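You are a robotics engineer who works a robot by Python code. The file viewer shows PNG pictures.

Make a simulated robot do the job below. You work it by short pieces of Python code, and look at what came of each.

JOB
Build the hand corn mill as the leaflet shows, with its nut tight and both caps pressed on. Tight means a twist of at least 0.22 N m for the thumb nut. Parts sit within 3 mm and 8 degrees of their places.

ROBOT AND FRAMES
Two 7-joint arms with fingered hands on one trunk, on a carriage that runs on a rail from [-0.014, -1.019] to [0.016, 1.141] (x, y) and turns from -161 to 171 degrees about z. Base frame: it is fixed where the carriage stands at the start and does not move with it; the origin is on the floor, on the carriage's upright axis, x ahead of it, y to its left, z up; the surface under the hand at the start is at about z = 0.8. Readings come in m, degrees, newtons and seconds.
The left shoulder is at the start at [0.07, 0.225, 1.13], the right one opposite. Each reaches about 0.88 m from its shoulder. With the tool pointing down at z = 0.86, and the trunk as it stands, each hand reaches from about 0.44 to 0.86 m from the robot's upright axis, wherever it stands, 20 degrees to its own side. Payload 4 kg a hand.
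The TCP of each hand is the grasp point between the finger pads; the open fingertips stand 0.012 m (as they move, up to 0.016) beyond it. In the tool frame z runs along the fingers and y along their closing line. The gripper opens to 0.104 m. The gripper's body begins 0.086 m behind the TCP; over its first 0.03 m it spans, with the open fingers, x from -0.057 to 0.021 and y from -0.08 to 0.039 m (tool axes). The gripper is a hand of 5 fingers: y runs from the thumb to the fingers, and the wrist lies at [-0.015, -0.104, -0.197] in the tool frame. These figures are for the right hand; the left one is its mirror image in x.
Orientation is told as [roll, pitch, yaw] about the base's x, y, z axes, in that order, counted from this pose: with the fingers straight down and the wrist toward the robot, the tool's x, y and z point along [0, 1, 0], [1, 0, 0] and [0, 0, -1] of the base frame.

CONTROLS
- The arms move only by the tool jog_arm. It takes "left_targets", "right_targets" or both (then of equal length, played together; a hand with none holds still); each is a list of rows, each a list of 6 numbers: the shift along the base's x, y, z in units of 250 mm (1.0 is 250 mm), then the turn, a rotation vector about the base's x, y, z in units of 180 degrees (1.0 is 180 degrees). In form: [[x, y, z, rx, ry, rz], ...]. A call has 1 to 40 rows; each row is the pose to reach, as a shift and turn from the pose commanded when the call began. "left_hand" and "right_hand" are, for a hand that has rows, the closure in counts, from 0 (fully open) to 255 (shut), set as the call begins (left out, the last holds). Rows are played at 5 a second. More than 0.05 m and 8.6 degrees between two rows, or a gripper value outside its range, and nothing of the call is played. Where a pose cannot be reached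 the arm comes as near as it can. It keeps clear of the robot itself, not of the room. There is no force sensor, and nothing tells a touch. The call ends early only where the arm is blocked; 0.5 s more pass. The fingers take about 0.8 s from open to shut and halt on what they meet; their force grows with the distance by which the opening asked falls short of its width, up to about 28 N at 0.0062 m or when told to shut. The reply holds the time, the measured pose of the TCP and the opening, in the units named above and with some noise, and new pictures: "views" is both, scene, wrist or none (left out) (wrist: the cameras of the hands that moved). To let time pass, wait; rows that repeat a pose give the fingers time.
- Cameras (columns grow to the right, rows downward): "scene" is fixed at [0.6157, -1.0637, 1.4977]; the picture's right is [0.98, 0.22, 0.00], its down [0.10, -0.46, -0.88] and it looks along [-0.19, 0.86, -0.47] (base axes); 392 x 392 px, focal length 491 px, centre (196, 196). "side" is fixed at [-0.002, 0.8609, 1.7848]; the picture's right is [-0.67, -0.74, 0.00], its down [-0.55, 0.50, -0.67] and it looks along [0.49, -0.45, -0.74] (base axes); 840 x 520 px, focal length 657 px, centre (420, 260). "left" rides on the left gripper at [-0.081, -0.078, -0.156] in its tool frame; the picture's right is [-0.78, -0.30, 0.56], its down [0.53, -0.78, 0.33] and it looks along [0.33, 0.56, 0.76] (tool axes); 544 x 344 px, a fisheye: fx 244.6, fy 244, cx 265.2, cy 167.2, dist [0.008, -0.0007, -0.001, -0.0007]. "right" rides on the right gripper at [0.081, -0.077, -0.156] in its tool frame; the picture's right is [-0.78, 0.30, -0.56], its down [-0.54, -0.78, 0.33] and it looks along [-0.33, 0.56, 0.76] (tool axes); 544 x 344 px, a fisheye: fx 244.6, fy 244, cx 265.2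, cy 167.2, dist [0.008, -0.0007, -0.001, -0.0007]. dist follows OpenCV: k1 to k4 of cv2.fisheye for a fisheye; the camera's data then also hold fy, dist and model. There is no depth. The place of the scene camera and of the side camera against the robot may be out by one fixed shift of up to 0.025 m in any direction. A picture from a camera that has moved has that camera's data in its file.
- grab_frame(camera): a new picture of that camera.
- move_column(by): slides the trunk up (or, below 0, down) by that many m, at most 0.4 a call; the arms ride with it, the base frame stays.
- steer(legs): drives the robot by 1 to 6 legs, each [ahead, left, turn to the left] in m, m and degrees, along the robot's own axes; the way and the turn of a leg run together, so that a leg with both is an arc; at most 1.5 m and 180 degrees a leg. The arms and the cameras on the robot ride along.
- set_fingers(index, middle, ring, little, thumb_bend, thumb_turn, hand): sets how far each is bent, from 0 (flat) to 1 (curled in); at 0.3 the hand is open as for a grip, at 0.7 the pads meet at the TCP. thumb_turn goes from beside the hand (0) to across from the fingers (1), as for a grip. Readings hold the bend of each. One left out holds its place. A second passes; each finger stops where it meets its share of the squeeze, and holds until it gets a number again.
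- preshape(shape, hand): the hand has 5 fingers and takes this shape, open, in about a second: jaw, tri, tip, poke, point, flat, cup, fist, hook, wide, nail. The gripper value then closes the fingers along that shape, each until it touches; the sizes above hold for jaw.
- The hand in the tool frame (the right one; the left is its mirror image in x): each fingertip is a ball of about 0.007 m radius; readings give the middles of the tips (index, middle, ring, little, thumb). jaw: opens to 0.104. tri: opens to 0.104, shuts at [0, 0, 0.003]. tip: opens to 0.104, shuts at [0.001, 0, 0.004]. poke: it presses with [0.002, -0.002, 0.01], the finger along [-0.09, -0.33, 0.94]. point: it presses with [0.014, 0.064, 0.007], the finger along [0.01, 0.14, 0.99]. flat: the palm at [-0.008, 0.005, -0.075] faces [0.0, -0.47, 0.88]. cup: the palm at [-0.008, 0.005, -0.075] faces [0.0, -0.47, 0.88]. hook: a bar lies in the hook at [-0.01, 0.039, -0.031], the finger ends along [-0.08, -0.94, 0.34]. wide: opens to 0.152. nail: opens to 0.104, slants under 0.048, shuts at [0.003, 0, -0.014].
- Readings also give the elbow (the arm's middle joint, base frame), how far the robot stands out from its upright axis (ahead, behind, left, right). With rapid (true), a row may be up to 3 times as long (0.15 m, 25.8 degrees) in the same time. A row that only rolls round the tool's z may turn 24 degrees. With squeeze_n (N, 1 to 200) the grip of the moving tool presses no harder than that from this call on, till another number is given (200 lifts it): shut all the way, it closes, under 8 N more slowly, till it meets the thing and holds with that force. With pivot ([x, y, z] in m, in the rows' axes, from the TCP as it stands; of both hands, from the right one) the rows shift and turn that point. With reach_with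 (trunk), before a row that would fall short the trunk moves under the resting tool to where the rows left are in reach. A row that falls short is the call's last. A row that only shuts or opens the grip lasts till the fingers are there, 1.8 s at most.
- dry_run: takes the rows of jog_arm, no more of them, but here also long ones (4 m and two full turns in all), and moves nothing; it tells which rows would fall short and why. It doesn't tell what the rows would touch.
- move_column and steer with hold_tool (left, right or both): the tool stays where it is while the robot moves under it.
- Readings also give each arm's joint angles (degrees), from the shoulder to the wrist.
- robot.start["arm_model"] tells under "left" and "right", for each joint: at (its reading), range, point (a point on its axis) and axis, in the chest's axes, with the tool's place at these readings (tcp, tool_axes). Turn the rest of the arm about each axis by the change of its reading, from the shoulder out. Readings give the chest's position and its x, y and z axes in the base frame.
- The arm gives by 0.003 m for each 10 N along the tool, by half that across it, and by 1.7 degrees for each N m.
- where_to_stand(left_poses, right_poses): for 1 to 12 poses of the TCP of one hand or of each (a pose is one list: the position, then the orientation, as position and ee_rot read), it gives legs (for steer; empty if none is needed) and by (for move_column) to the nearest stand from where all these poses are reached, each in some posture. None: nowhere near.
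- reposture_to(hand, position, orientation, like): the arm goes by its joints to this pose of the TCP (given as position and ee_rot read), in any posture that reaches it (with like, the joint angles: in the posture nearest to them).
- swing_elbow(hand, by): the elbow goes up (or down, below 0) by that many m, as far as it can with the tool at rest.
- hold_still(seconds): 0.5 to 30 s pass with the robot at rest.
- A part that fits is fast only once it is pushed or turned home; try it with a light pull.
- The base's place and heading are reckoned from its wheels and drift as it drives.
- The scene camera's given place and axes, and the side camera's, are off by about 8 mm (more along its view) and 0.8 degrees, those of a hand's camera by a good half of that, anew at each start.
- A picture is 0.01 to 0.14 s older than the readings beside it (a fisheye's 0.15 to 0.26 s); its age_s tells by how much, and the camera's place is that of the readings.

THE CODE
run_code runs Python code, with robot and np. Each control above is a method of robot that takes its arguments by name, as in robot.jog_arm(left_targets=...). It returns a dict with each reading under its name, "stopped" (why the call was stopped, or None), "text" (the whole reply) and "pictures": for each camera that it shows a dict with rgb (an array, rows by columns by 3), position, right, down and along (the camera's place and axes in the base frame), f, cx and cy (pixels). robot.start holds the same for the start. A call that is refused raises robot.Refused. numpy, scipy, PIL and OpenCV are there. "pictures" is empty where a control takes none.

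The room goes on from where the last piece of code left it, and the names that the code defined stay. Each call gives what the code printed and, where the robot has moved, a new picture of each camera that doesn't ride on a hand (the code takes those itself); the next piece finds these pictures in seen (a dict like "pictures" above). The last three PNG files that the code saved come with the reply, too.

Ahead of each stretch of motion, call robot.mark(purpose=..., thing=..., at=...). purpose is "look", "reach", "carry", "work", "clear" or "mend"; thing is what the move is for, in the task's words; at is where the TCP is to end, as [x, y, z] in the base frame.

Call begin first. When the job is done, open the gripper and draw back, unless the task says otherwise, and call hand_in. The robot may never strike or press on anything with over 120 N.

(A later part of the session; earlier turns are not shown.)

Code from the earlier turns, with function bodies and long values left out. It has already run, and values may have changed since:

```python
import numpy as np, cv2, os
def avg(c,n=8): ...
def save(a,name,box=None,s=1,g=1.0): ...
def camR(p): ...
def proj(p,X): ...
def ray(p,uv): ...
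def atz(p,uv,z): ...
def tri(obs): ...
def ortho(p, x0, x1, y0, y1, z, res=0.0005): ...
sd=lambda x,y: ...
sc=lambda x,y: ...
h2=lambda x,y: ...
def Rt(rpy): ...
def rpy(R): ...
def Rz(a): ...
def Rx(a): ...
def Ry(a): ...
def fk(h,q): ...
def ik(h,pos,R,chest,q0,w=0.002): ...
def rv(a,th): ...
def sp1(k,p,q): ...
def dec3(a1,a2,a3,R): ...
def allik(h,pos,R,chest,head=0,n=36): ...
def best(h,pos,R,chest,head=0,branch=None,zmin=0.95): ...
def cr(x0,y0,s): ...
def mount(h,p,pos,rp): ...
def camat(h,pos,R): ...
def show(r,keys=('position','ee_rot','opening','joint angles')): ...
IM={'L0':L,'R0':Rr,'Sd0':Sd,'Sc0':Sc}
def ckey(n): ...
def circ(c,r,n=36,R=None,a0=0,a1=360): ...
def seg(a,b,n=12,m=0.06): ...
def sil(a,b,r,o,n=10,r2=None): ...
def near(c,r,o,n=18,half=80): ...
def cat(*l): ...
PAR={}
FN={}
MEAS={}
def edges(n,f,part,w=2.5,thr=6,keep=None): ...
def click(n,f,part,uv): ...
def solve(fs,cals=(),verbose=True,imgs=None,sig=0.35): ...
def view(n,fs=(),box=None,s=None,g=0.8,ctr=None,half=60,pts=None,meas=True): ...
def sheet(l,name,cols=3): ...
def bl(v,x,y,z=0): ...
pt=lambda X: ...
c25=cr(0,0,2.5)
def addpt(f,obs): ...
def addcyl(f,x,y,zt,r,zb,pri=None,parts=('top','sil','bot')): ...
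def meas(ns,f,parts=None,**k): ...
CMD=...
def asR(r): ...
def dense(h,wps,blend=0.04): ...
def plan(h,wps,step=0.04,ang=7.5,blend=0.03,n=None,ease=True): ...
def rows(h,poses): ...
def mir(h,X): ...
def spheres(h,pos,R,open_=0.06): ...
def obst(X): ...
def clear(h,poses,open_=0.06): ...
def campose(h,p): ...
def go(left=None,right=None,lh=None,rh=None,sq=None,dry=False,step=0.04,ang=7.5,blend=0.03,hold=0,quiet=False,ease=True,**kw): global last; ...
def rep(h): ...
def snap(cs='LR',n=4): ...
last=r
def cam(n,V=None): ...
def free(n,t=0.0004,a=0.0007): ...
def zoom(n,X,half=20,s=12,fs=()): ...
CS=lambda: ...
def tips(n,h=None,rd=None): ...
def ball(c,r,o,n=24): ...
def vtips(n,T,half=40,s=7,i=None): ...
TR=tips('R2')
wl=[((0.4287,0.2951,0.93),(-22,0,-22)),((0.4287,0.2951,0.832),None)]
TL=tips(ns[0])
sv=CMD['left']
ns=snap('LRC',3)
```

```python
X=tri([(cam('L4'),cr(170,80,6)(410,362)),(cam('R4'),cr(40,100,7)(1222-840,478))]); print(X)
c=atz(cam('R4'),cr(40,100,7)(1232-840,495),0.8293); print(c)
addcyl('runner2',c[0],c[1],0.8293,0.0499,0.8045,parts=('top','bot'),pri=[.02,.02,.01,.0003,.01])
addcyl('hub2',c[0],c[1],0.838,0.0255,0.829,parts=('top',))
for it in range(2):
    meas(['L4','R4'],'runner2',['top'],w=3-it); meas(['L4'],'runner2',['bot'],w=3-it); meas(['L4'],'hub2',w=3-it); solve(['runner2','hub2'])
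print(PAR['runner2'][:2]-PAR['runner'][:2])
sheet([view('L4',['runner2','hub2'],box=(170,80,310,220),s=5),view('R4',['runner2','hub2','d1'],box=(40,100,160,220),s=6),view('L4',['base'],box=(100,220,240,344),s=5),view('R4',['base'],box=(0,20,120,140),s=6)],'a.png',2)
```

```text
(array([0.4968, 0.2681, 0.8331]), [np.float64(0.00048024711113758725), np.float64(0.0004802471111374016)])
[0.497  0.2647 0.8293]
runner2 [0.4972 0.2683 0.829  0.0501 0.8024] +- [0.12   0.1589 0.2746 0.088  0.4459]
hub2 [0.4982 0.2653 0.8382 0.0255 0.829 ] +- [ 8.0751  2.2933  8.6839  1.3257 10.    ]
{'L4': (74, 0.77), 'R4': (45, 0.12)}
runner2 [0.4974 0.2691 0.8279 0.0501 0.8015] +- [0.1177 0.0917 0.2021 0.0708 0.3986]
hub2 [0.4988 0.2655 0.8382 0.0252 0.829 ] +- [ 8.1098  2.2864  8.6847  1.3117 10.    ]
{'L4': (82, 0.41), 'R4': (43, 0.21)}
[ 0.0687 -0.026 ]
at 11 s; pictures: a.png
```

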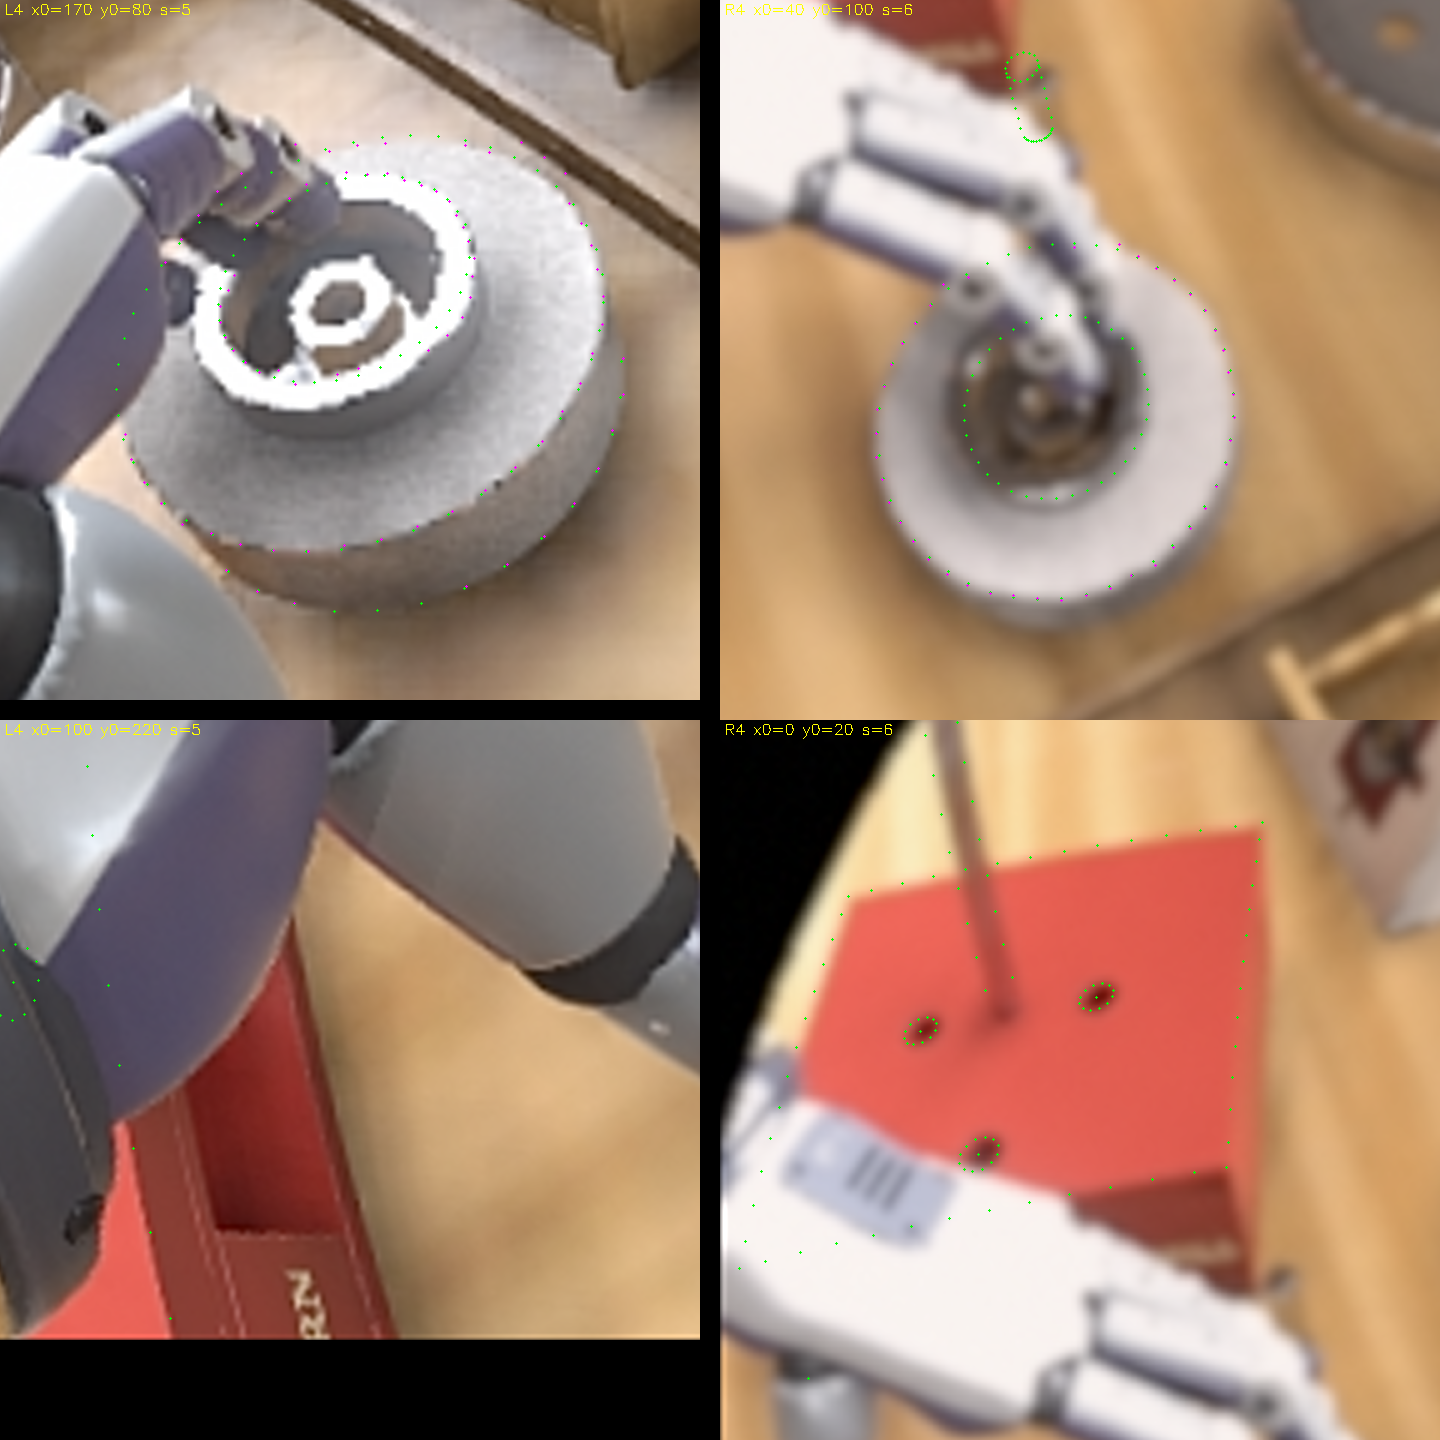

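```python
robot.mark(purpose='mend',thing='runner stone (it slid away from the grip)',at=[0.4974,0.2691,0.87])
r=go([((0.4287,0.2951,0.858),None)],step=0.03); print(r['left_bend'])
wl=[((0.4974,0.2691,0.87),(-22,0,-22))]
print(clear('left',plan('left',wl),0.082))
r=go(wl,step=0.035); print(r['left_bend'],r['left_fingertips'])
ns=snap('LR')
sheet([view(ns[0],['runner2','d1'],s=1.8,meas=False),view(ns[1],['runner2','d1','base'],box=(0,0,280,280),s=2.5,meas=False)],'a.png',2)
```

```text
t 11.4 left pos [0.426, 0.2965, 0.857] err mm [-2.7  1.4 -1. ] rot [-22.1, -0.1, -22.1] open 0.1518 q [35.3, 40.0, -68.7, 118.9, 29.7, -54.1, 60.0]
[0.14, 0.16, 0.13, 0.0, 0.0, 1.0]
{'rod': (0.038, 1, 0)}
t 12.7 left pos [0.4926, 0.2711, 0.8685] err mm [-4.8  2.  -1.5] rot [-22.1, -0.1, -22.1] open 0.1518 q [43.5, 32.8, -68.6, 106.9, 38.0, -53.5, 54.7]
[0.14, 0.16, 0.13, 0.0, 0.0, 1.0] [[-0.0061, 0.0817, -0.0142], [0.0108, 0.0827, -0.0133], [0.0272, 0.0842, -0.0168], [0.0454, 0.0777, -0.0383], [0.0004, -0.0828, -0.0153]]
L5 tcp from cam [0.495  0.2715 0.8699] [-22.1393  -0.1954 -22.0953] minus cmd mm [-2.4  2.4 -0.1]
R5 tcp from cam [0.5798 0.0774 1.0205] [ 9.7665 -0.0435 29.8626] minus cmd mm [-0.1  0.2  0.4]
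at 13 s; pictures: scene, side, a.png
```

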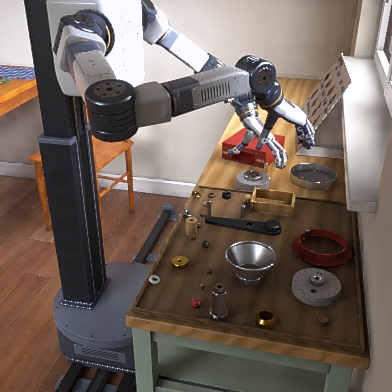

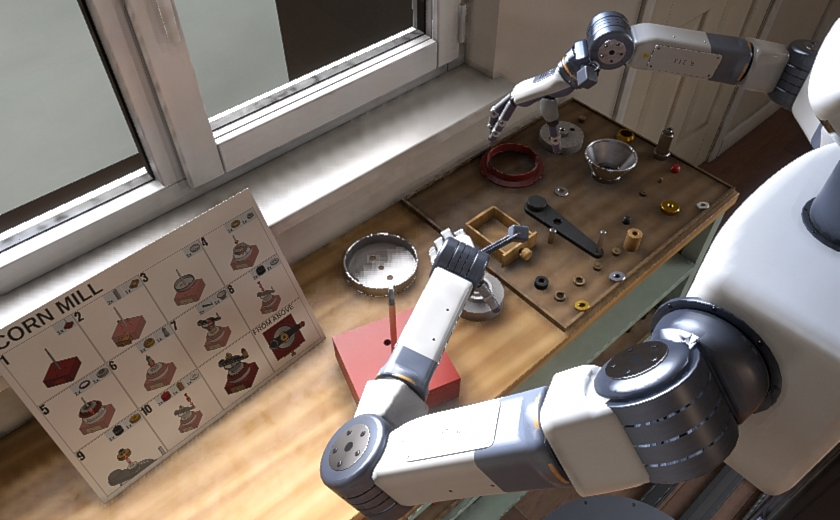

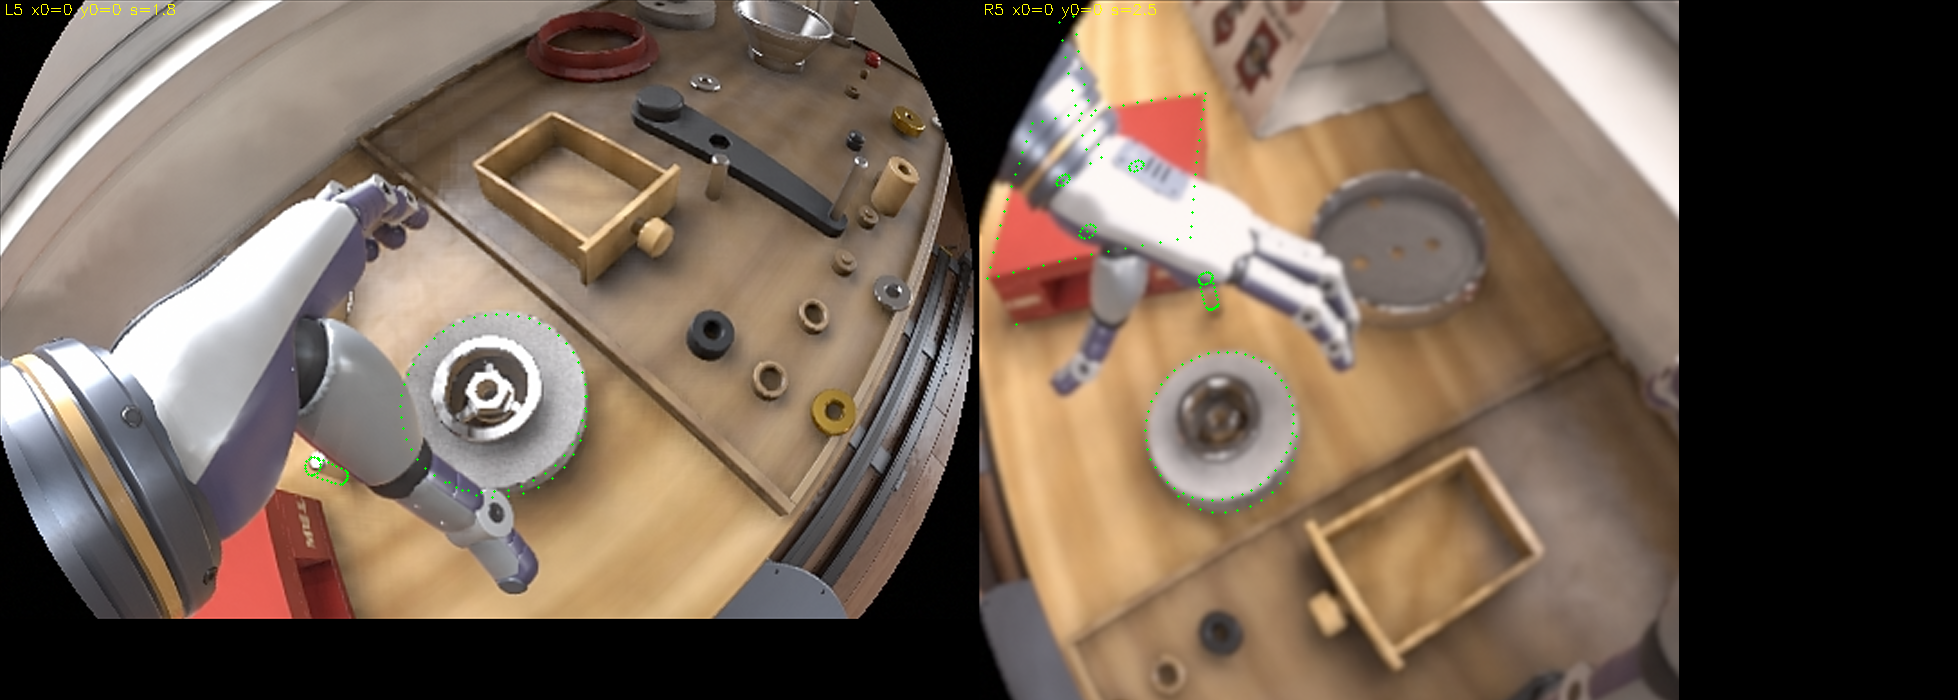

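```python
for n in ['L3','L5','R5','R3']: free(n)
c18=cr(0,0,1.8)
init={'spacer':({'L2':c25(884,440),'L3':c25(906,277),'Sd0':sd(308,953),'R2':c25(241,632)},0.0125,0.012),
 'brassw':({'L2':c25(1005,516),'L3':c25(1096,384),'L5':c18(834,411),'L0':h2(971,531)},0.0135,0.003),
 'ringA':({'L2':c25(940,485),'L3':c25(994,341),'Sd0':sd(400,1025),'R2':c25(189,674)},0.011,0.005),
 'ringB':({'L2':c25(992,425),'L3':c25(1059,270),'Sd0':sd(495,950),'R2':c25(238,761)},0.011,0.005),
 'washB':({'L2':c25(1089,404),'L3':c25(1177,252),'Sd0':sd(686,930),'L0':h2(1052,466)},0.0135,0.003),
 'washA':({'L2':c25(915,177),'R2':c25(654,802),'Sd0':sd(407,503),'R0':h2(286,486)},0.0135,0.003),
 'cweight':({'L2':c25(857,204),'L3':c25(850,46),'Sd0':sd(284,560),'R0':h2(211,438)},0.019,0.012),
 'grip':({'L2':c25(1115,272),'L3':c25(1182,106),'Sd0':sd(773,715),'R0':h2(175,675)},0.0135,0.04),
 'nut':({'L2':c25(1156,205),'L3':c25(1205,70),'Sd0':sd(951,579),'Sc0':sc(298,906)},0.018,0.01),
 'd2':({'L2':c25(906,275),'L3':c25(917,94),'Sd0':sd(365,702),'R0':h2(117,486)},0.005,0.034),
 'white':({'L2':c25(1205,206),'Sd0':sd(1117,575),'Sc0':sc(172,996)},0.012,0.003),
 'bcap':({'L2':c25(1078,235),'L3':c25(1123,85),'Sd0':sd(735,642),'Sc0':sc(428,815)},0.007,0.012),
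 'rcap':({'L2':c25(1131,126),'Sd0':sd(978,384),'Sc0':sc(379,1106)},0.009,0.012),
 'collar':({'Sd0':sd(730,212),'Sc0':sc(728,1172)},0.014,0.018)}
for f,(o,r_,h_) in init.items():
    X,e=tri([(cam(n),uv) for n,uv in o.items()]); print(f,X,np.round(np.array(e)*1000,1)); addcyl(f,*X,r_,X[2]-h_,pri=[.02,.02,.01,.003,.003])
fl=['spacer','brassw','ringA','ringB','washB','washA','cweight','grip','d2']
sheet([view('L3',fl,box=(320,0,500,180),s=5,meas=False),view('L5',fl,box=(340,30,520,250),s=4,meas=False)],'a.png',2)
```

```text
spacer [0.4376 0.156  0.8237] [0.2 1.3 1.2 0.6]
brassw [0.3509 0.1416 0.8159] [1.2 0.6 1.5 0.8]
ringA [0.3944 0.1531 0.8171] [0.3 1.9 1.7 0.2]
ringB [0.3929 0.0977 0.8173] [1.  2.2 1.8 1. ]
washB [0.3508 0.0371 0.8169] [0.4 1.9 1.8 0.8]
washA [ 0.5787 -0.0748  0.815 ] [1.1 0.1 1.  0.8]
cweight [0.5808 0.0059 0.8307] [0.8 1.7 1.3 0.7]
grip [ 0.3819 -0.0499  0.8511] [2.1 2.3 1.2 2.2]
nut [ 0.3881 -0.1929  0.827 ] [0.9 2.4 1.6 0.3]
d2 [0.4983 0.0563 0.8443] [1.  1.5 0.9 0.5]
white [ 0.3478 -0.2569  0.8178] [0.5 0.4 0.2]
bcap [ 0.4295 -0.1008  0.8222] [0.4 1.5 1.  0.4]
rcap [ 0.4534 -0.3138  0.8239] [0.2 0.3 0.1]
collar [ 0.5969 -0.3276  0.8299] [0.4 0.4]
at 13 s; pictures: a.png
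```

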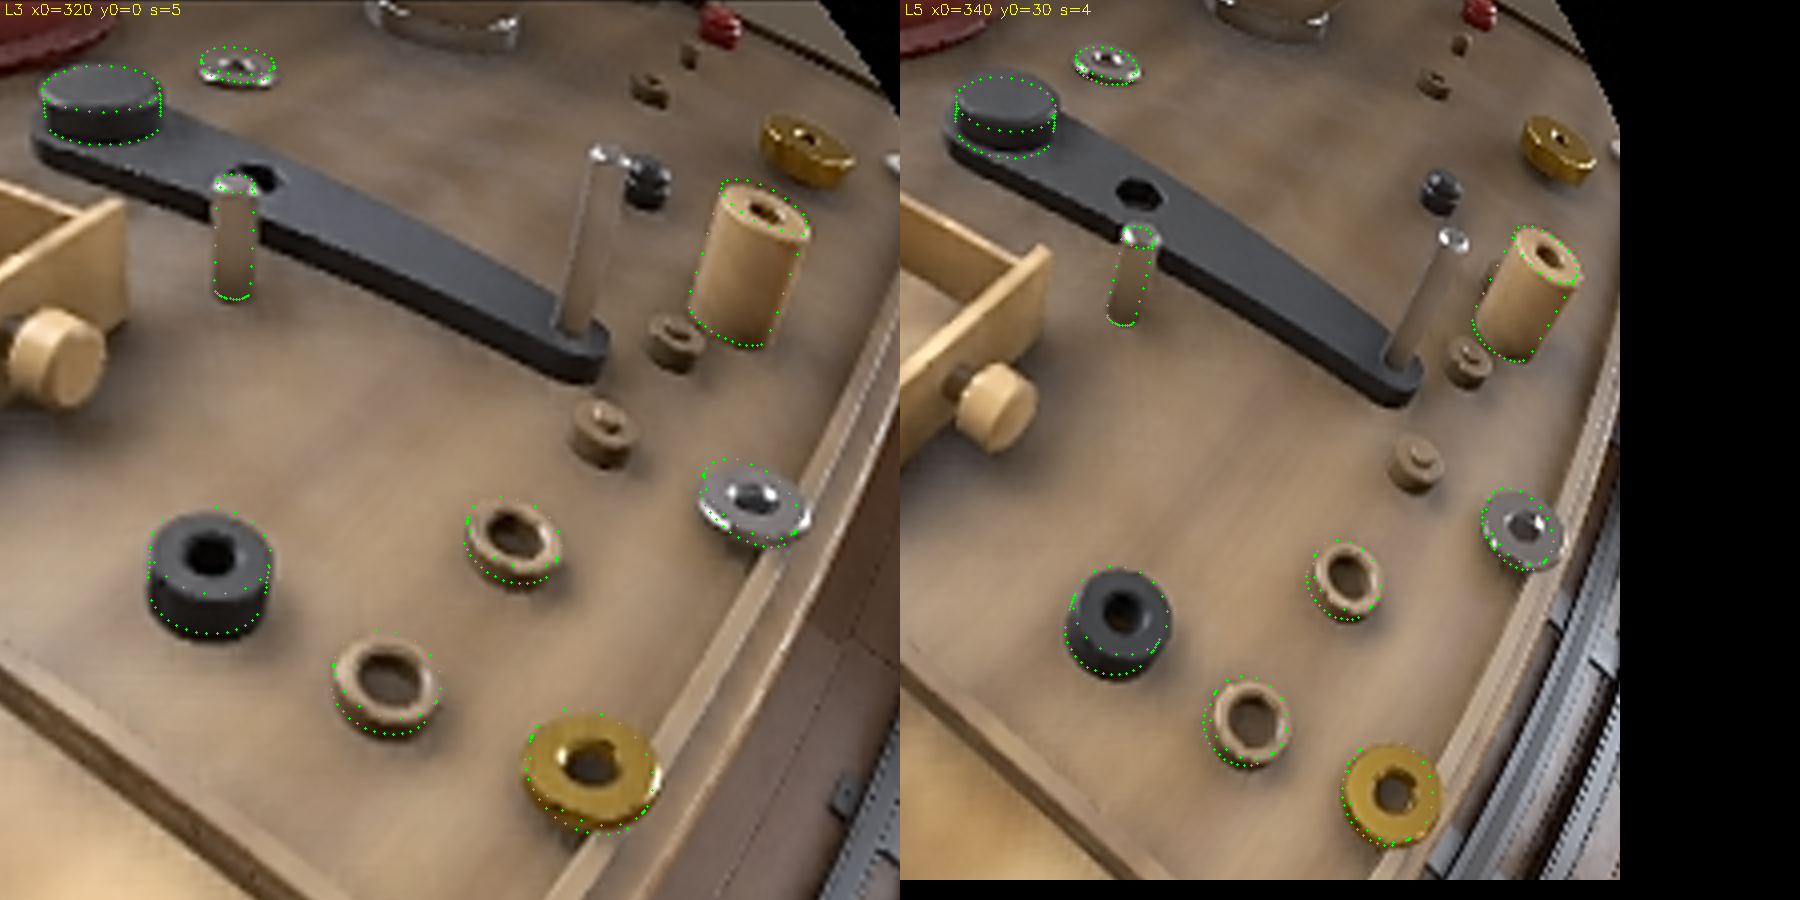

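```python
def far(c,r,o,n=18,half=80):
    a=np.degrees(np.arctan2(o[1]-c[1],o[0]-c[0]))+180; return circ(c,r,n,None,a-half+half/n,a+half+half/n)
a3=cr(320,0,5); a5=lambda x,y:cr(340,30,4)(x-900,y)
for f in ['spacer','brassw','ringA','ringB','washB','washA','grip','nut','d2']:
    if f=='spacer': g='p_spacer'
    elif f=='grip': g='p_grip'
    else: g='p_'+f; addpt(g,init[f][0])
    for n,uv in init[f][0].items(): click(n,g,'p',uv)
for g,d in {'p_spacer':{'L3':a3(210,553),'L5':a5(1121,611)},'p_brassw':{'L3':a3(592,764),'L5':a5(1393,792)},'p_ringA':{'L3':a3(386,677),'L5':a5(1249,717)},'p_ringB':{'L3':a3(514,535),'L5':a5(1347,574)},
  'p_washB':{'L3':a3(755,496),'L5':a5(1524,526)},'p_washA':{'L3':a3(238,66),'L5':a5(1108,61)},'p_grip':{'L3':a3(765,210),'L5':a5(1547,255)},'p_nut':{'L3':a3(807,137),'L5':a5(1560,138)},'p_d2':{'L3':a3(235,184),'L5':a5(1140,236)},'p_crankhole':{'L5':a5(1139,191)}}.items():
    for n,uv in d.items(): click(n,g,'p',uv)
for k in list(MEAS):
    if k[0] in('L4','R4'): MEAS.pop(k)
meas(['R3'],'base',['h1','h2','B'],w=2); meas(['R3'],'base',['rod'],w=3)
meas(['L5'],'runner2',['top'],w=3,keep=lambda uv,P:uv[0]>245 and uv[1]<262); meas(['R5'],'runner2',['top','bot'],w=2.5)
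meas(['L3'],'runner2',['top','bot'],w=3,keep=lambda uv,P:uv[0]>255 or uv[1]>172); meas(['R3'],'runner2',['top'],w=2.5,keep=lambda uv,P:uv[1]>150)
FS=[k for k in PAR if k.startswith('p_')]+['base','runner','runner2']
solve(FS,CS(),sig=0.5,verbose=False)
meas(['L5'],'runner2',['top'],w=1.5,keep=lambda uv,P:uv[0]>245 and uv[1]<262); meas(['L3'],'runner2',['top','bot'],w=1.5,keep=lambda uv,P:uv[0]>255 or uv[1]>172)
solve(FS,CS())
sheet([view('L3',['runner2'],box=(170,80,310,220),s=5),view('L5',['runner2'],box=(200,150,340,290),s=5),view('R5',['runner2'],box=(40,110,160,230),s=6),view('R3',['base'],box=(0,0,120,120),s=6)],'a.png',2)
```

```text
calL [ 0.0043  0.0025 -0.0015  0.0002 -0.0006  0.0031] +- [1.5672 1.964  1.2702 1.7032 1.5772 2.1688]
calR [ 0.0065 -0.0048 -0.0008 -0.0018  0.0102 -0.0045] +- [1.8892 1.8865 1.3346 1.9184 2.1226 2.2079]
calSd [-0.0043  0.0056  0.0179 -0.0005  0.001   0.0033] +- [2.4084 2.9779 2.3643 1.6966 2.0526 2.0883]
calSc [ 0.0028  0.0095 -0.0085 -0.006   0.0046 -0.0029] +- [4.1707 3.02   3.7199 1.6892 2.6337 1.8925]
calstand0 [-0.      0.0011 -0.0026] +- [0.5993 0.8504 0.9378]
calstand1 [-0.     -0.0014 -0.0027] +- [0.9185 1.0012 0.9842]
calL0 [ 0.     -0.      0.     -0.0003  0.     -0.0001] +- [0.3733 0.3757 0.3282 0.6402 0.6335 0.6534]
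calR0 [-0.      0.     -0.      0.      0.0001  0.    ] +- [0.3733 0.3759 0.3644 0.6428 0.6622 0.6501]
calL1 [-0.0001  0.     -0.0001  0.0001  0.     -0.    ] +- [0.3753 0.3758 0.3679 0.6389 0.6496 0.6477]
calR1 [ 0.0001 -0.0001  0.0003  0.0002  0.     -0.0003] +- [0.3732 0.3759 0.3595 0.6463 0.6488 0.6532]
calL2 [-0.      0.0003 -0.      0.0005  0.     -0.0007] +- [0.3006 0.3212 0.3023 0.6042 0.6378 0.5892]
calR2 [ 0.0001 -0.     -0.0003 -0.0006 -0.0001 -0.0007] +- [0.3168 0.344  0.3235 0.5935 0.6346 0.5974]
calL3 [ 0.0004 -0.0005  0.0006 -0.0004 -0.0007 -0.0005] +- [0.2965 0.2895 0.3175 0.6317 0.6709 0.6135]
calL5 [-0.0003  0.0002 -0.0005  0.0001  0.0006  0.0013] +- [0.2887 0.299  0.3122 0.6328 0.6565 0.6014]
calR5 [-0.0005  0.0002  0.0001  0.0002  0.0006  0.0003] +- [0.3105 0.3214 0.3674 0.623  0.6381 0.6856]
calR3 [ 0.0004 -0.0001  0.0001  0.0002 -0.0008  0.0007] +- [0.3082 0.3251 0.349  0.5924 0.6343 0.6325]
p_crankhole [0.5211 0.0095 0.8226] +- [1.6861 1.2701 2.26  ]
p_bed [ 0.6929 -0.2107  0.8453] +- [2.124  1.7653 2.2993]
p_spacer [0.4383 0.1564 0.8246] +- [1.5489 1.1239 2.2313]
p_pan [0.6804 0.3465 0.8055] +- [1.794  1.7079 2.3855]
p_pan2 [0.711  0.3422 0.8072] +- [1.8409 1.775  2.4858]
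p_pan3 [0.649  0.3501 0.8057] +- [1.7686 1.6508 2.3523]
p_sleeve [ 0.5044 -0.3344  0.8862] +- [2.1689 1.6217 2.2638]
p_grip [ 0.3826 -0.0494  0.8514] +- [1.6631 1.1809 2.1972]
p_leafTR [0.7686 0.5323 1.0664] +- [2.0634 2.048  2.2489]
p_leafBR [0.621  0.5281 0.8049] +- [1.9633 1.8109 2.4278]
p_brassw [0.3525 0.1427 0.8195] +- [1.524  1.2819 2.414 ]
p_ringA [0.3955 0.1531 0.8177] +- [1.5296 1.0913 2.2641]
p_ringB [0.3941 0.0978 0.8181] +- [1.5435 1.1357 2.2501]
p_washB [0.3515 0.0393 0.8205] +- [1.566  1.3674 2.3472]
p_washA [ 0.5795 -0.0752  0.8148] +- [1.8338 1.4575 2.3346]
p_nut [ 0.3893 -0.1939  0.8273] +- [1.8488 1.4452 2.2304]
p_d2 [0.4989 0.0564 0.8455] +- [1.6591 1.2841 2.2565]
base [ 0.4765  0.4864  0.8645 -0.318   0.08    0.0311  0.0058  0.0581  0.0064  0.0047  1.0448  0.8071] +- [1.7238 1.4174 2.2089 2.8113 0.1613 0.1067 0.0647 0.1711 0.0873 0.0841 2.2095 2.372 ]
runner [0.4297 0.2953 0.8285 0.05   0.8037] +- [1.551  1.1604 2.1953 0.1069 2.2254]
runner2 [0.4989 0.2684 0.8291 0.0501 0.8027] +- [1.5572 1.2376 2.1927 0.137  2.2455]
{'Sd0': (138, 0.14), 'Sc0': (32, 0.1), 'L0': (159, 0.11), 'L1': (152, 0.14), 'R1': (105, 0.22), 'R0': (20, 0.11), 'Sd1': (113, 0.14), 'Sc1': (160, 0.14), 'L2': (104, 0.16), 'R2': (97, 0.19), 'L3': (57, 0.16), 'L5': (45, 0.22), 'R3': (83, 0.18), 'R5': (55, 0.21)}
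at 13 s; pictures: a.png
```

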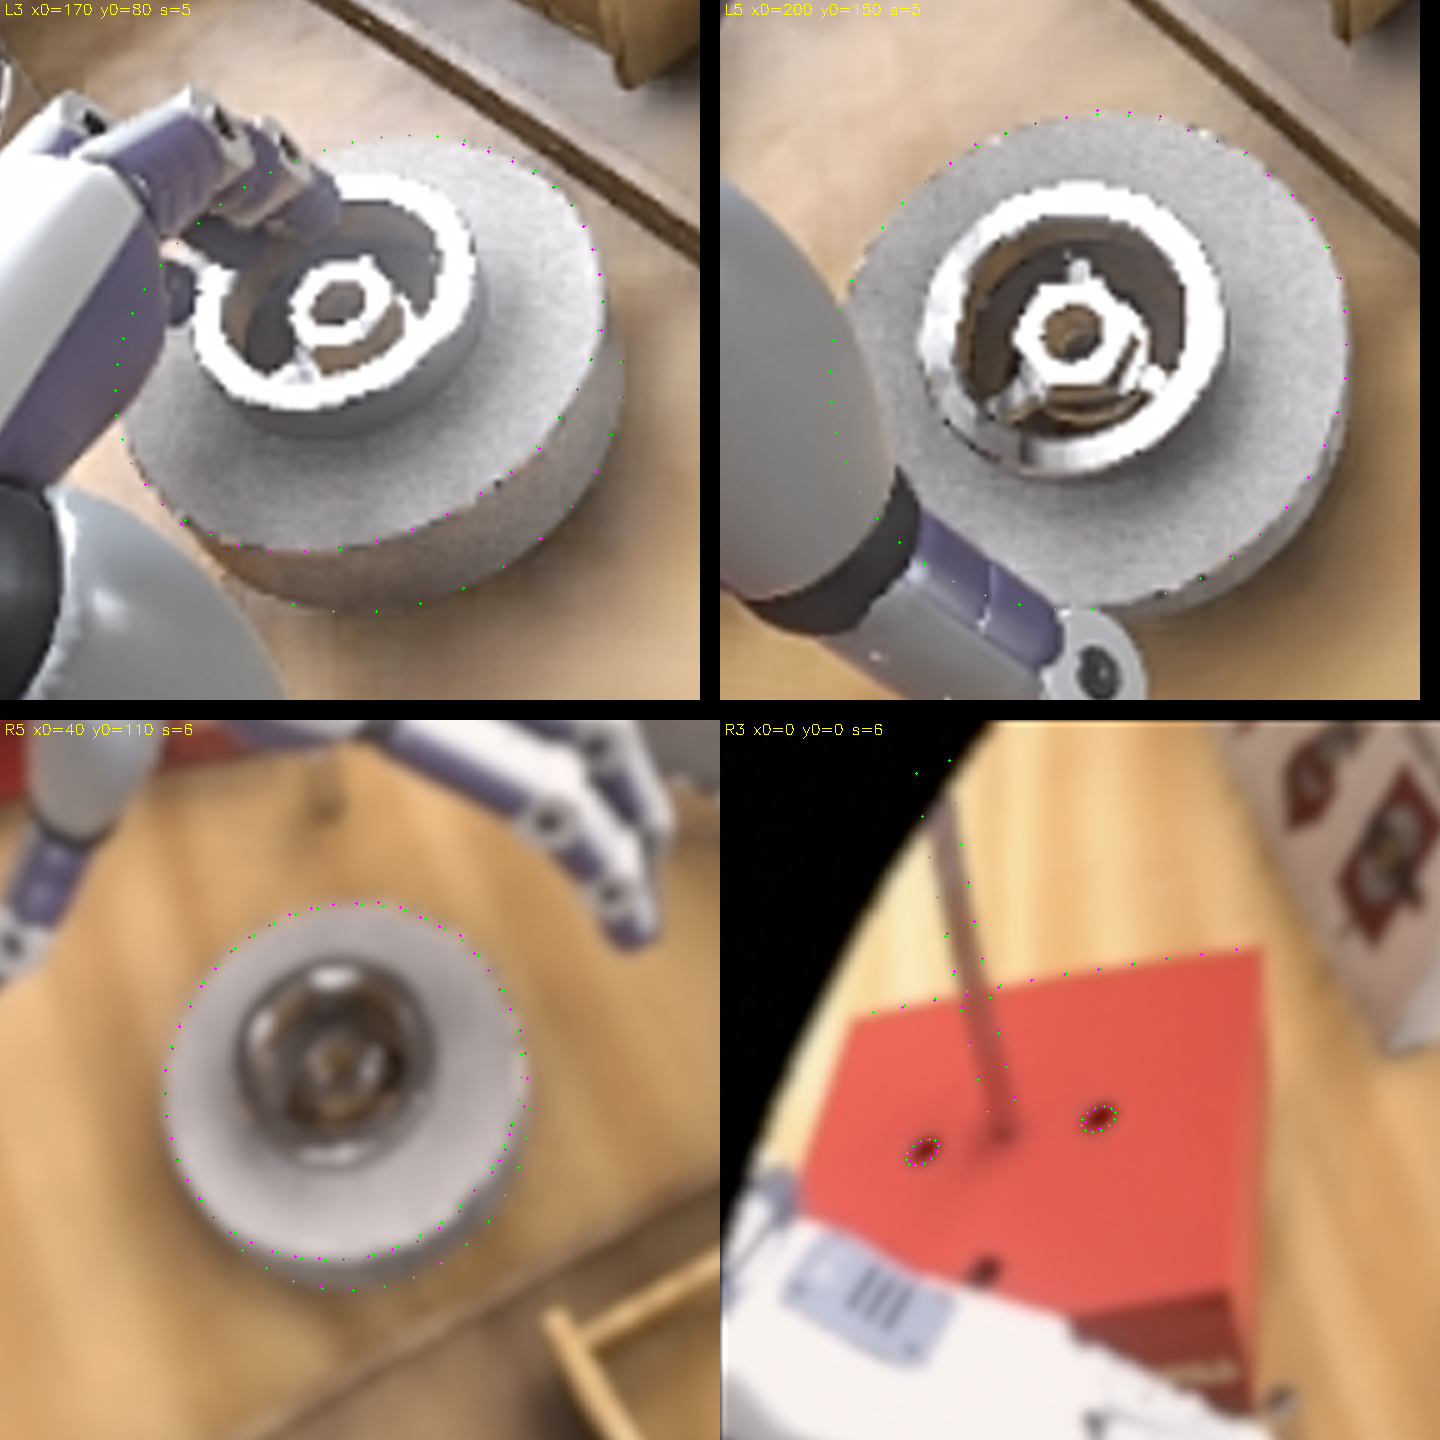

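```python
CMD['left']=(campose('left',IM['L5'])[0],CMD['left'][1]); TZ=0.8035
robot.mark(purpose='reach',thing='runner stone',at=[0.4985,0.269,0.8255])
r=go([((0.4985,0.269,0.8255),None)],step=0.02); print(r['left_bend'])
ns=snap('LR')
TL=tips(ns[0])
sheet([view(ns[0],['runner2'],box=(170,90,370,344),s=3,meas=False,pts=TL),view(ns[1],['runner2'],box=(0,80,200,280),s=4,meas=False,pts=TL)],'a.png',2)
```

```text
t 13.6 left pos [0.4985, 0.2676, 0.8247] err mm [ 0.  -1.4 -0.8] rot [-22.2, 0.0, -22.1] open 0.1518 q [40.3, 30.7, -69.8, 100.7, 35.4, -48.1, 52.8]
[0.14, 0.16, 0.13, 0.0, 0.0, 1.0]
L6 tcp from cam [0.4978 0.2674 0.824 ] [-22.2457  -0.0365 -22.1108] minus cmd mm [-0.7 -1.6 -1.5]
R6 tcp from cam [0.58   0.0772 1.0201] [ 9.7841 -0.0183 29.8495] minus cmd mm [ 0.1 -0.  -0. ]
at 14 s; pictures: scene, side, a.png
```

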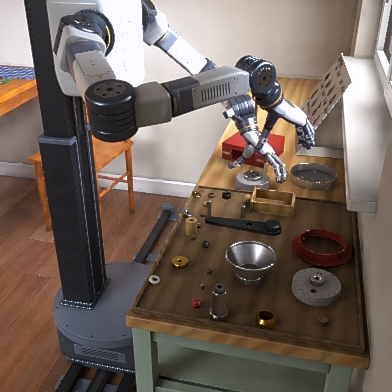

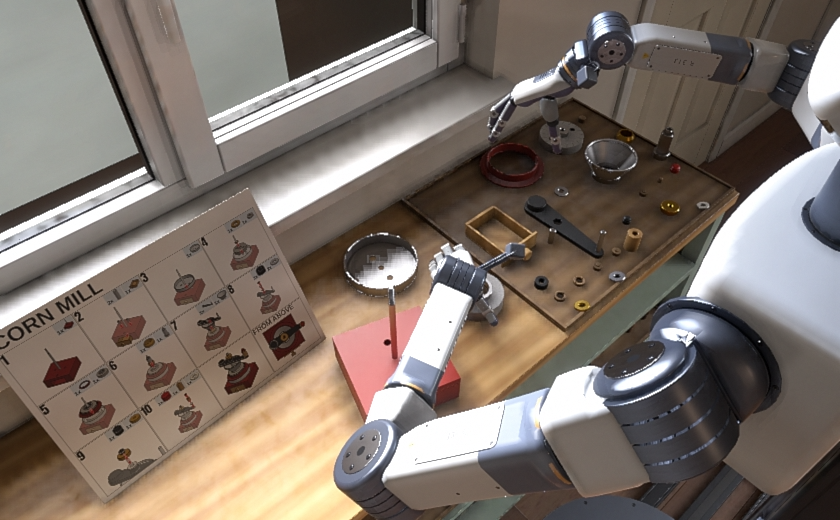

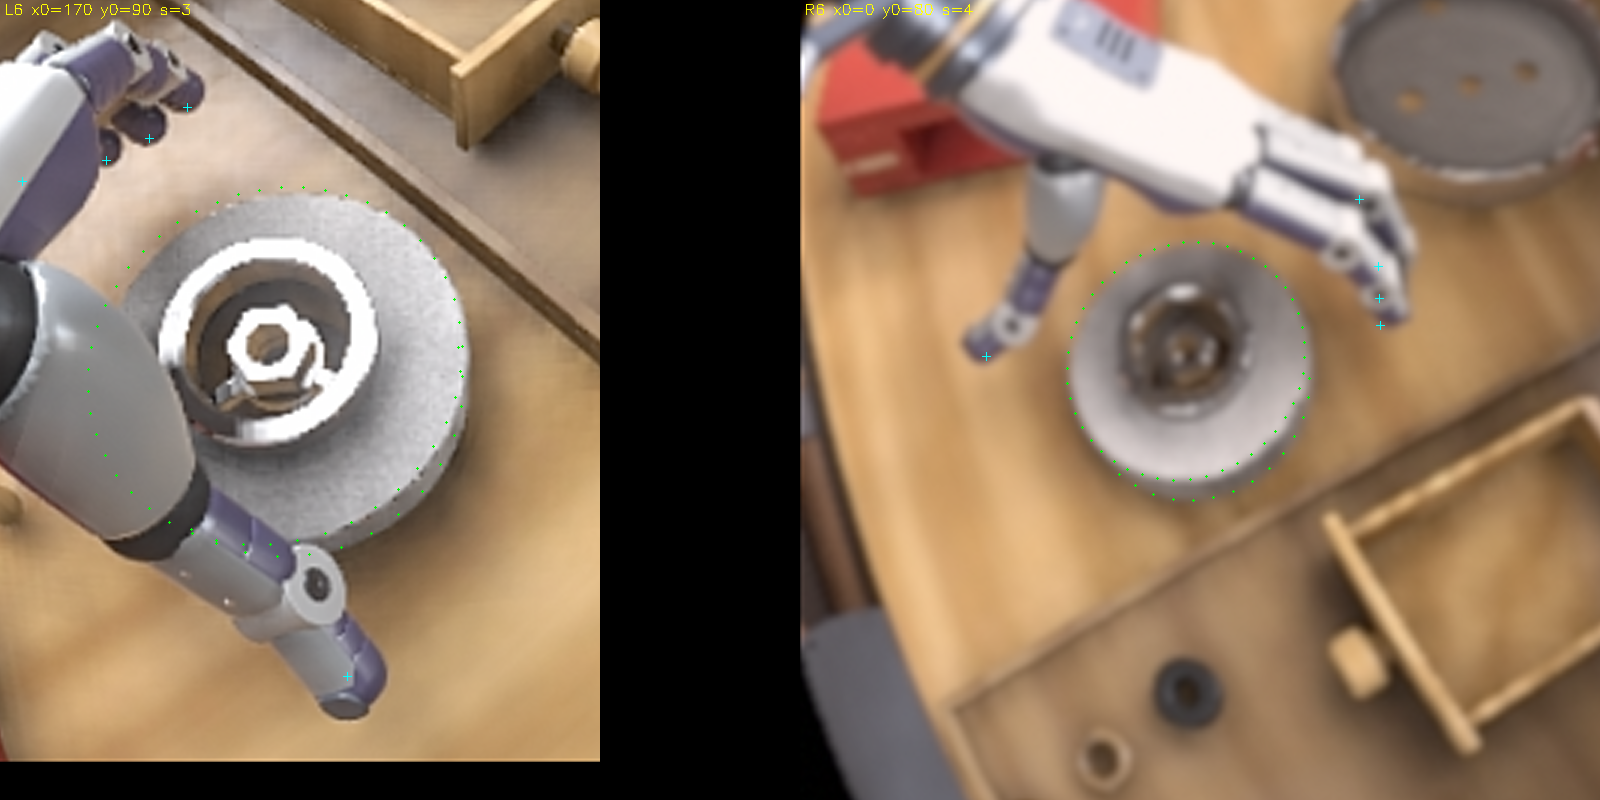

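```python
r=robot.set_fingers(index=0.7,middle=0.7,ring=0.7,thumb_bend=0.7,hand='left'); last=r; rep('left'); print(r['left_bend'],r['left_fingertips'])
ns=snap('LR',3); TL=tips(ns[0])
v1=[view(ns[0],['runner2'],box=(170,90,370,320),s=3,meas=False,pts=TL),view(ns[1],['runner2'],box=(20,100,180,240),s=5,meas=False,pts=TL)]
sheet(v1,'a.png',2)
```

```text
t 14.9 left pos [0.4978, 0.2681, 0.8279] err mm [-0.7 -0.9  2.4] rot [-22.1, -0.5, -22.0] open 0.0837 q [40.2, 30.8, -69.7, 101.0, 35.0, -48.0, 53.0]
[0.29, 0.23, 0.3, 0.0, 0.02, 1.0] [[-0.012, 0.0618, -0.0002], [0.0135, 0.0707, 0.0], [0.0332, 0.0597, -0.0022], [0.0469, 0.0783, -0.038], [0.0143, -0.0333, 0.0041]]
L7 tcp from cam [0.4974 0.2685 0.826 ] [-22.2453  -0.3617 -22.0457] minus cmd mm [-1.1 -0.5  0.5]
R7 tcp from cam [0.5796 0.0772 1.0203] [ 9.7746 -0.044  29.8511] minus cmd mm [-0.3 -0.   0.2]
at 15 s; pictures: scene, side, a.png
```

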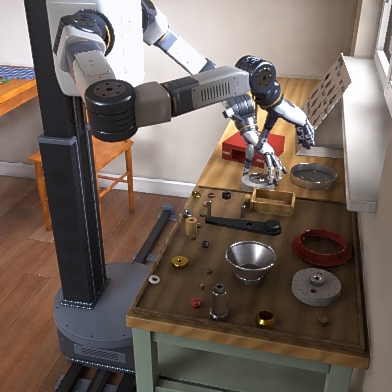

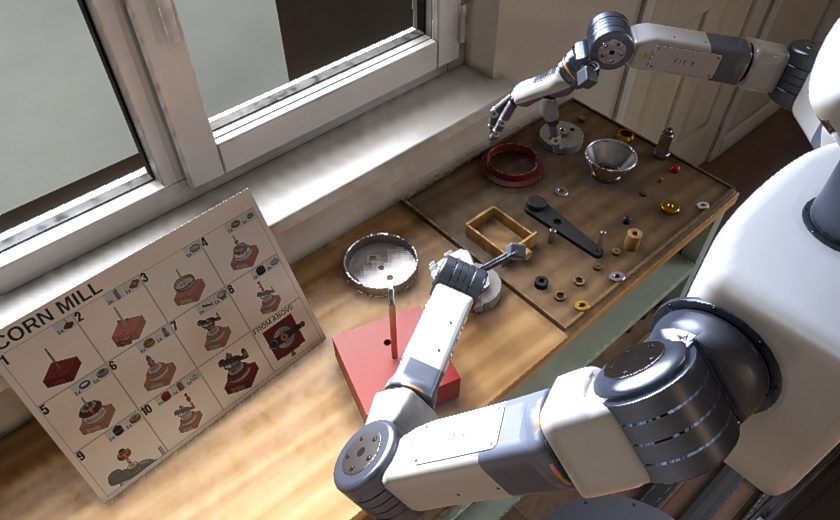

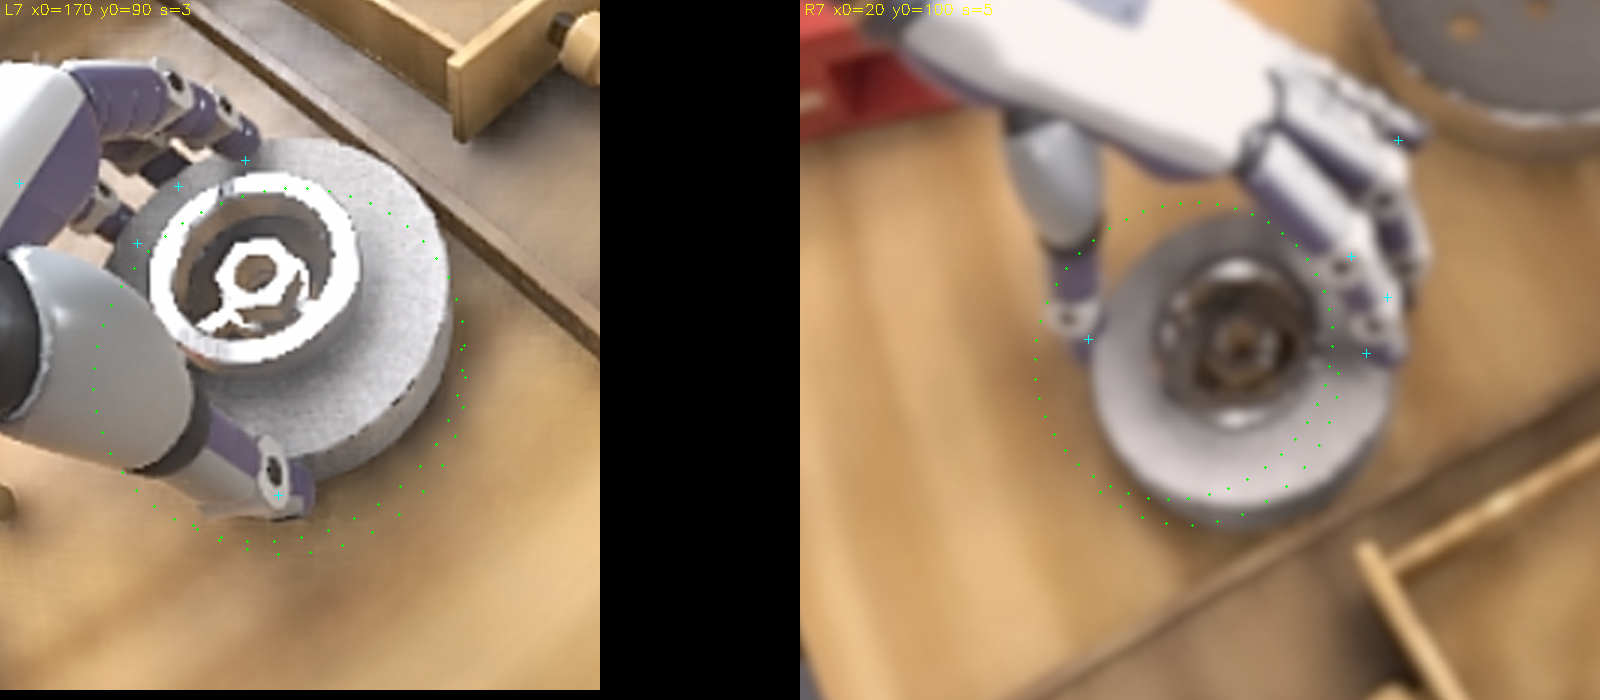

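```python
robot.mark(purpose='mend',thing='runner stone (grip anew)',at=[0.514,0.264,0.824])
r=go([(CMD['left'][0]+[0,0,0.0005],None)],lh=0,hold=2); print(r['left_bend'],r['left_fingertips'],r['left_shape'])
ns=snap('LR',3)
c=atz(cam(ns[1]),(20+(1243-800)/5,100+362/5),0.829); print(c)
addcyl('runner3',c[0],c[1],0.829,0.05,0.8035,parts=('top','bot'),pri=[.02,.02,.0005,.0002,.0005])
for w in (4,2):
    meas(ns,'runner3',['top'],w=w); solve(['runner3'])
sheet([view(ns[0],['runner3'],box=(170,90,370,320),s=3),view(ns[1],['runner3'],box=(20,100,180,240),s=5)],'a.png',2)
```

```text
t 16.0 left pos [0.4992, 0.269, 0.8261] err mm [0.7 0.  0.1] rot [-22.2, -0.2, -22.1] open 0.1281 q [40.3, 30.7, -69.8, 100.7, 35.4, -48.1, 52.8]
[0.13, 0.15, 0.12, 0.0, 0.0, 0.99] [[-0.0068, 0.0837, -0.016], [0.0116, 0.0843, -0.0138], [0.0318, 0.084, -0.017], [0.0463, 0.0781, -0.0378], [0.004, -0.0804, -0.0116]] wide
L8 tcp from cam [0.4987 0.2684 0.8243] [-22.2177  -0.0967 -21.9904] minus cmd mm [ 0.2 -0.6 -1.7]
R8 tcp from cam [0.5799 0.0771 1.0203] [ 9.7853 -0.0342 29.8516] minus cmd mm [-0.1 -0.1  0.2]
[0.515  0.2517 0.829 ]
runner3 [0.5172 0.2568 0.8275 0.0501 0.8035] +- [0.1278 0.1272 0.2145 0.0733 0.5   ]
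{'L8': (31, 0.36), 'R8': (48, 0.19)}
runner3 [0.5173 0.2568 0.8275 0.0501 0.8035] +- [0.1128 0.0906 0.1851 0.0762 0.5   ]
{'L8': (34, 0.22), 'R8': (45, 0.19)}
at 16 s; pictures: scene, side, a.png
```

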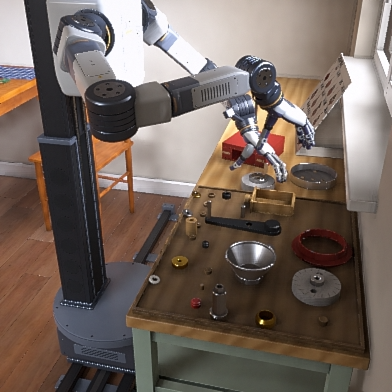

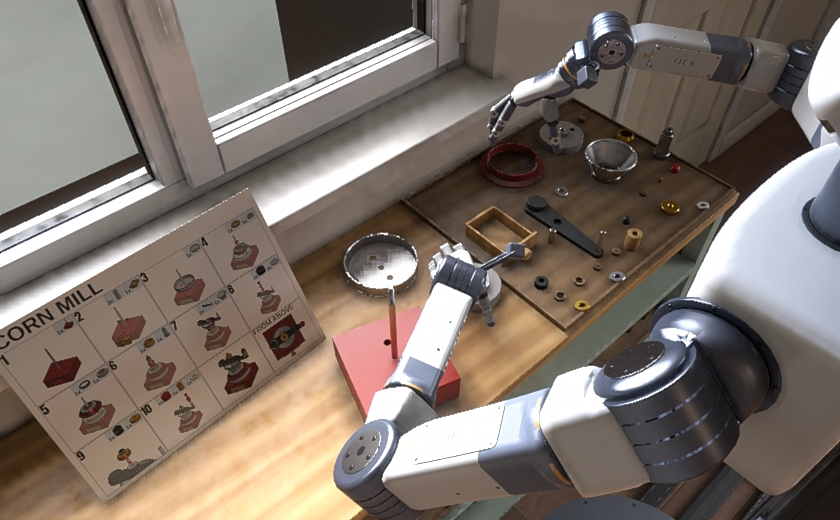

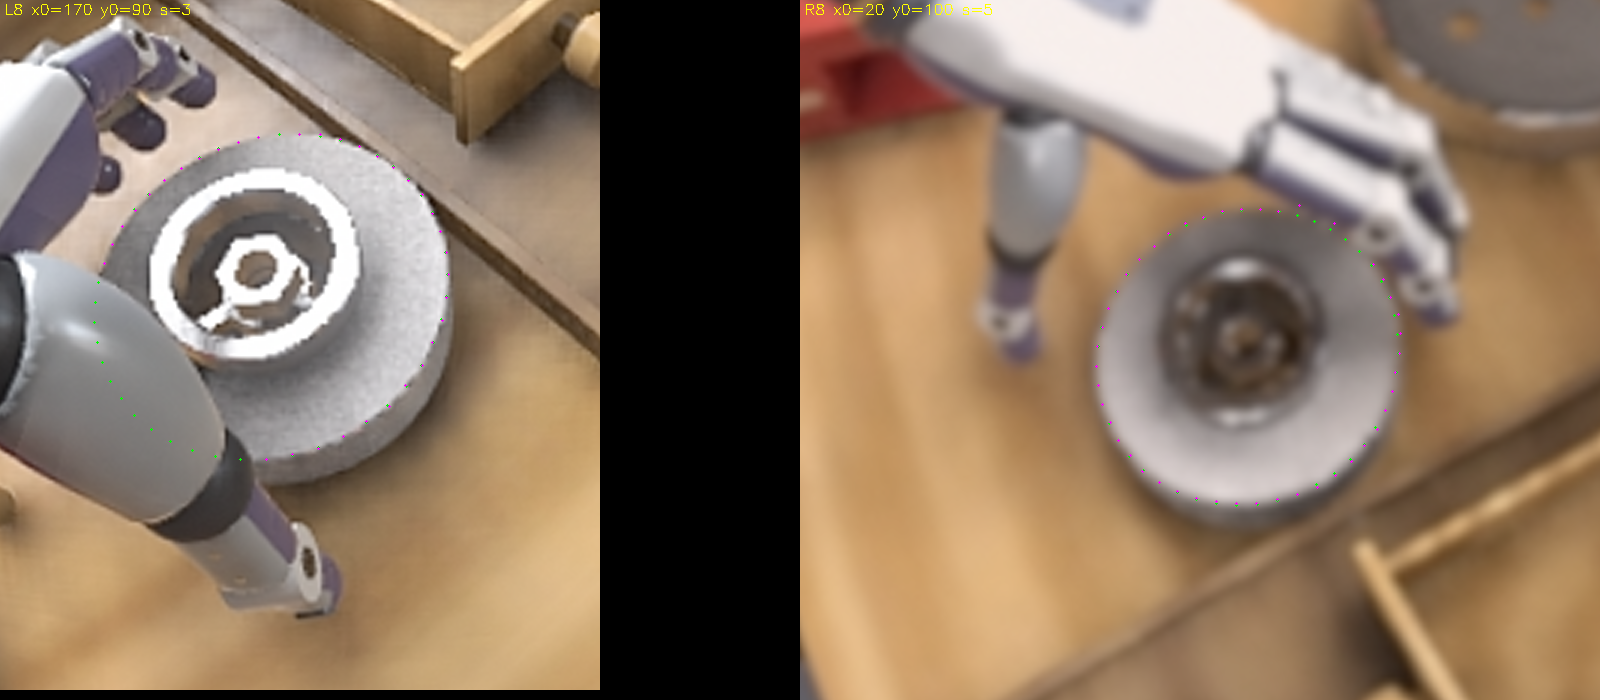

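```python
robot.mark(purpose='reach',thing='runner stone',at=[0.5166,0.255,0.8235])
r=go([((0.5160,0.2555,0.8235),None)],step=0.015,hold=1); print(r['left_bend'],r['left_fingertips'])
r=go([(CMD['left'][0],None)],lh=55,hold=1); print(r['left_bend'],r['left_fingertips'])
ns=snap('LR',3); TL=tips(ns[0])
sheet([view(ns[0],['runner3'],box=(170,90,370,320),s=3,meas=False,pts=TL),view(ns[1],['runner3'],box=(20,100,180,240),s=5,meas=False,pts=TL)],'a.png',2)
```

```text
t 17.0 left pos [0.516, 0.2552, 0.8236] err mm [ 0.  -0.3  0.1] rot [-22.2, -0.2, -22.2] open 0.152 q [41.9, 27.6, -69.9, 96.3, 36.8, -47.6, 51.2]
[0.14, 0.16, 0.12, 0.0, 0.0, 1.0] [[-0.006, 0.0819, -0.0152], [0.0108, 0.0834, -0.0144], [0.028, 0.0842, -0.0174], [0.0465, 0.0779, -0.0382], [-0.0005, -0.0826, -0.016]]
t 18.8 left pos [0.5161, 0.2552, 0.8234] err mm [ 0.1 -0.3 -0.1] rot [-22.2, -0.1, -21.9] open 0.1196 q [41.9, 27.7, -69.8, 96.3, 36.8, -47.6, 51.2]
[0.27, 0.26, 0.25, 0.2, 0.07, 0.97] [[-0.0056, 0.0662, -0.0017], [0.0112, 0.0657, 0.0], [0.0269, 0.0675, -0.0039], [0.0428, 0.0644, -0.0235], [0.0002, -0.0679, -0.0028]]
L9 tcp from cam [0.5172 0.2552 0.8235] [-22.1894  -0.0384 -22.0222] minus cmd mm [ 1.2 -0.3  0. ]
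R9 tcp from cam [0.58   0.0771 1.0202] [ 9.7885 -0.0223 29.8499] minus cmd mm [ 0.1 -0.1  0.1]
at 19 s; pictures: scene, side, a.png
```

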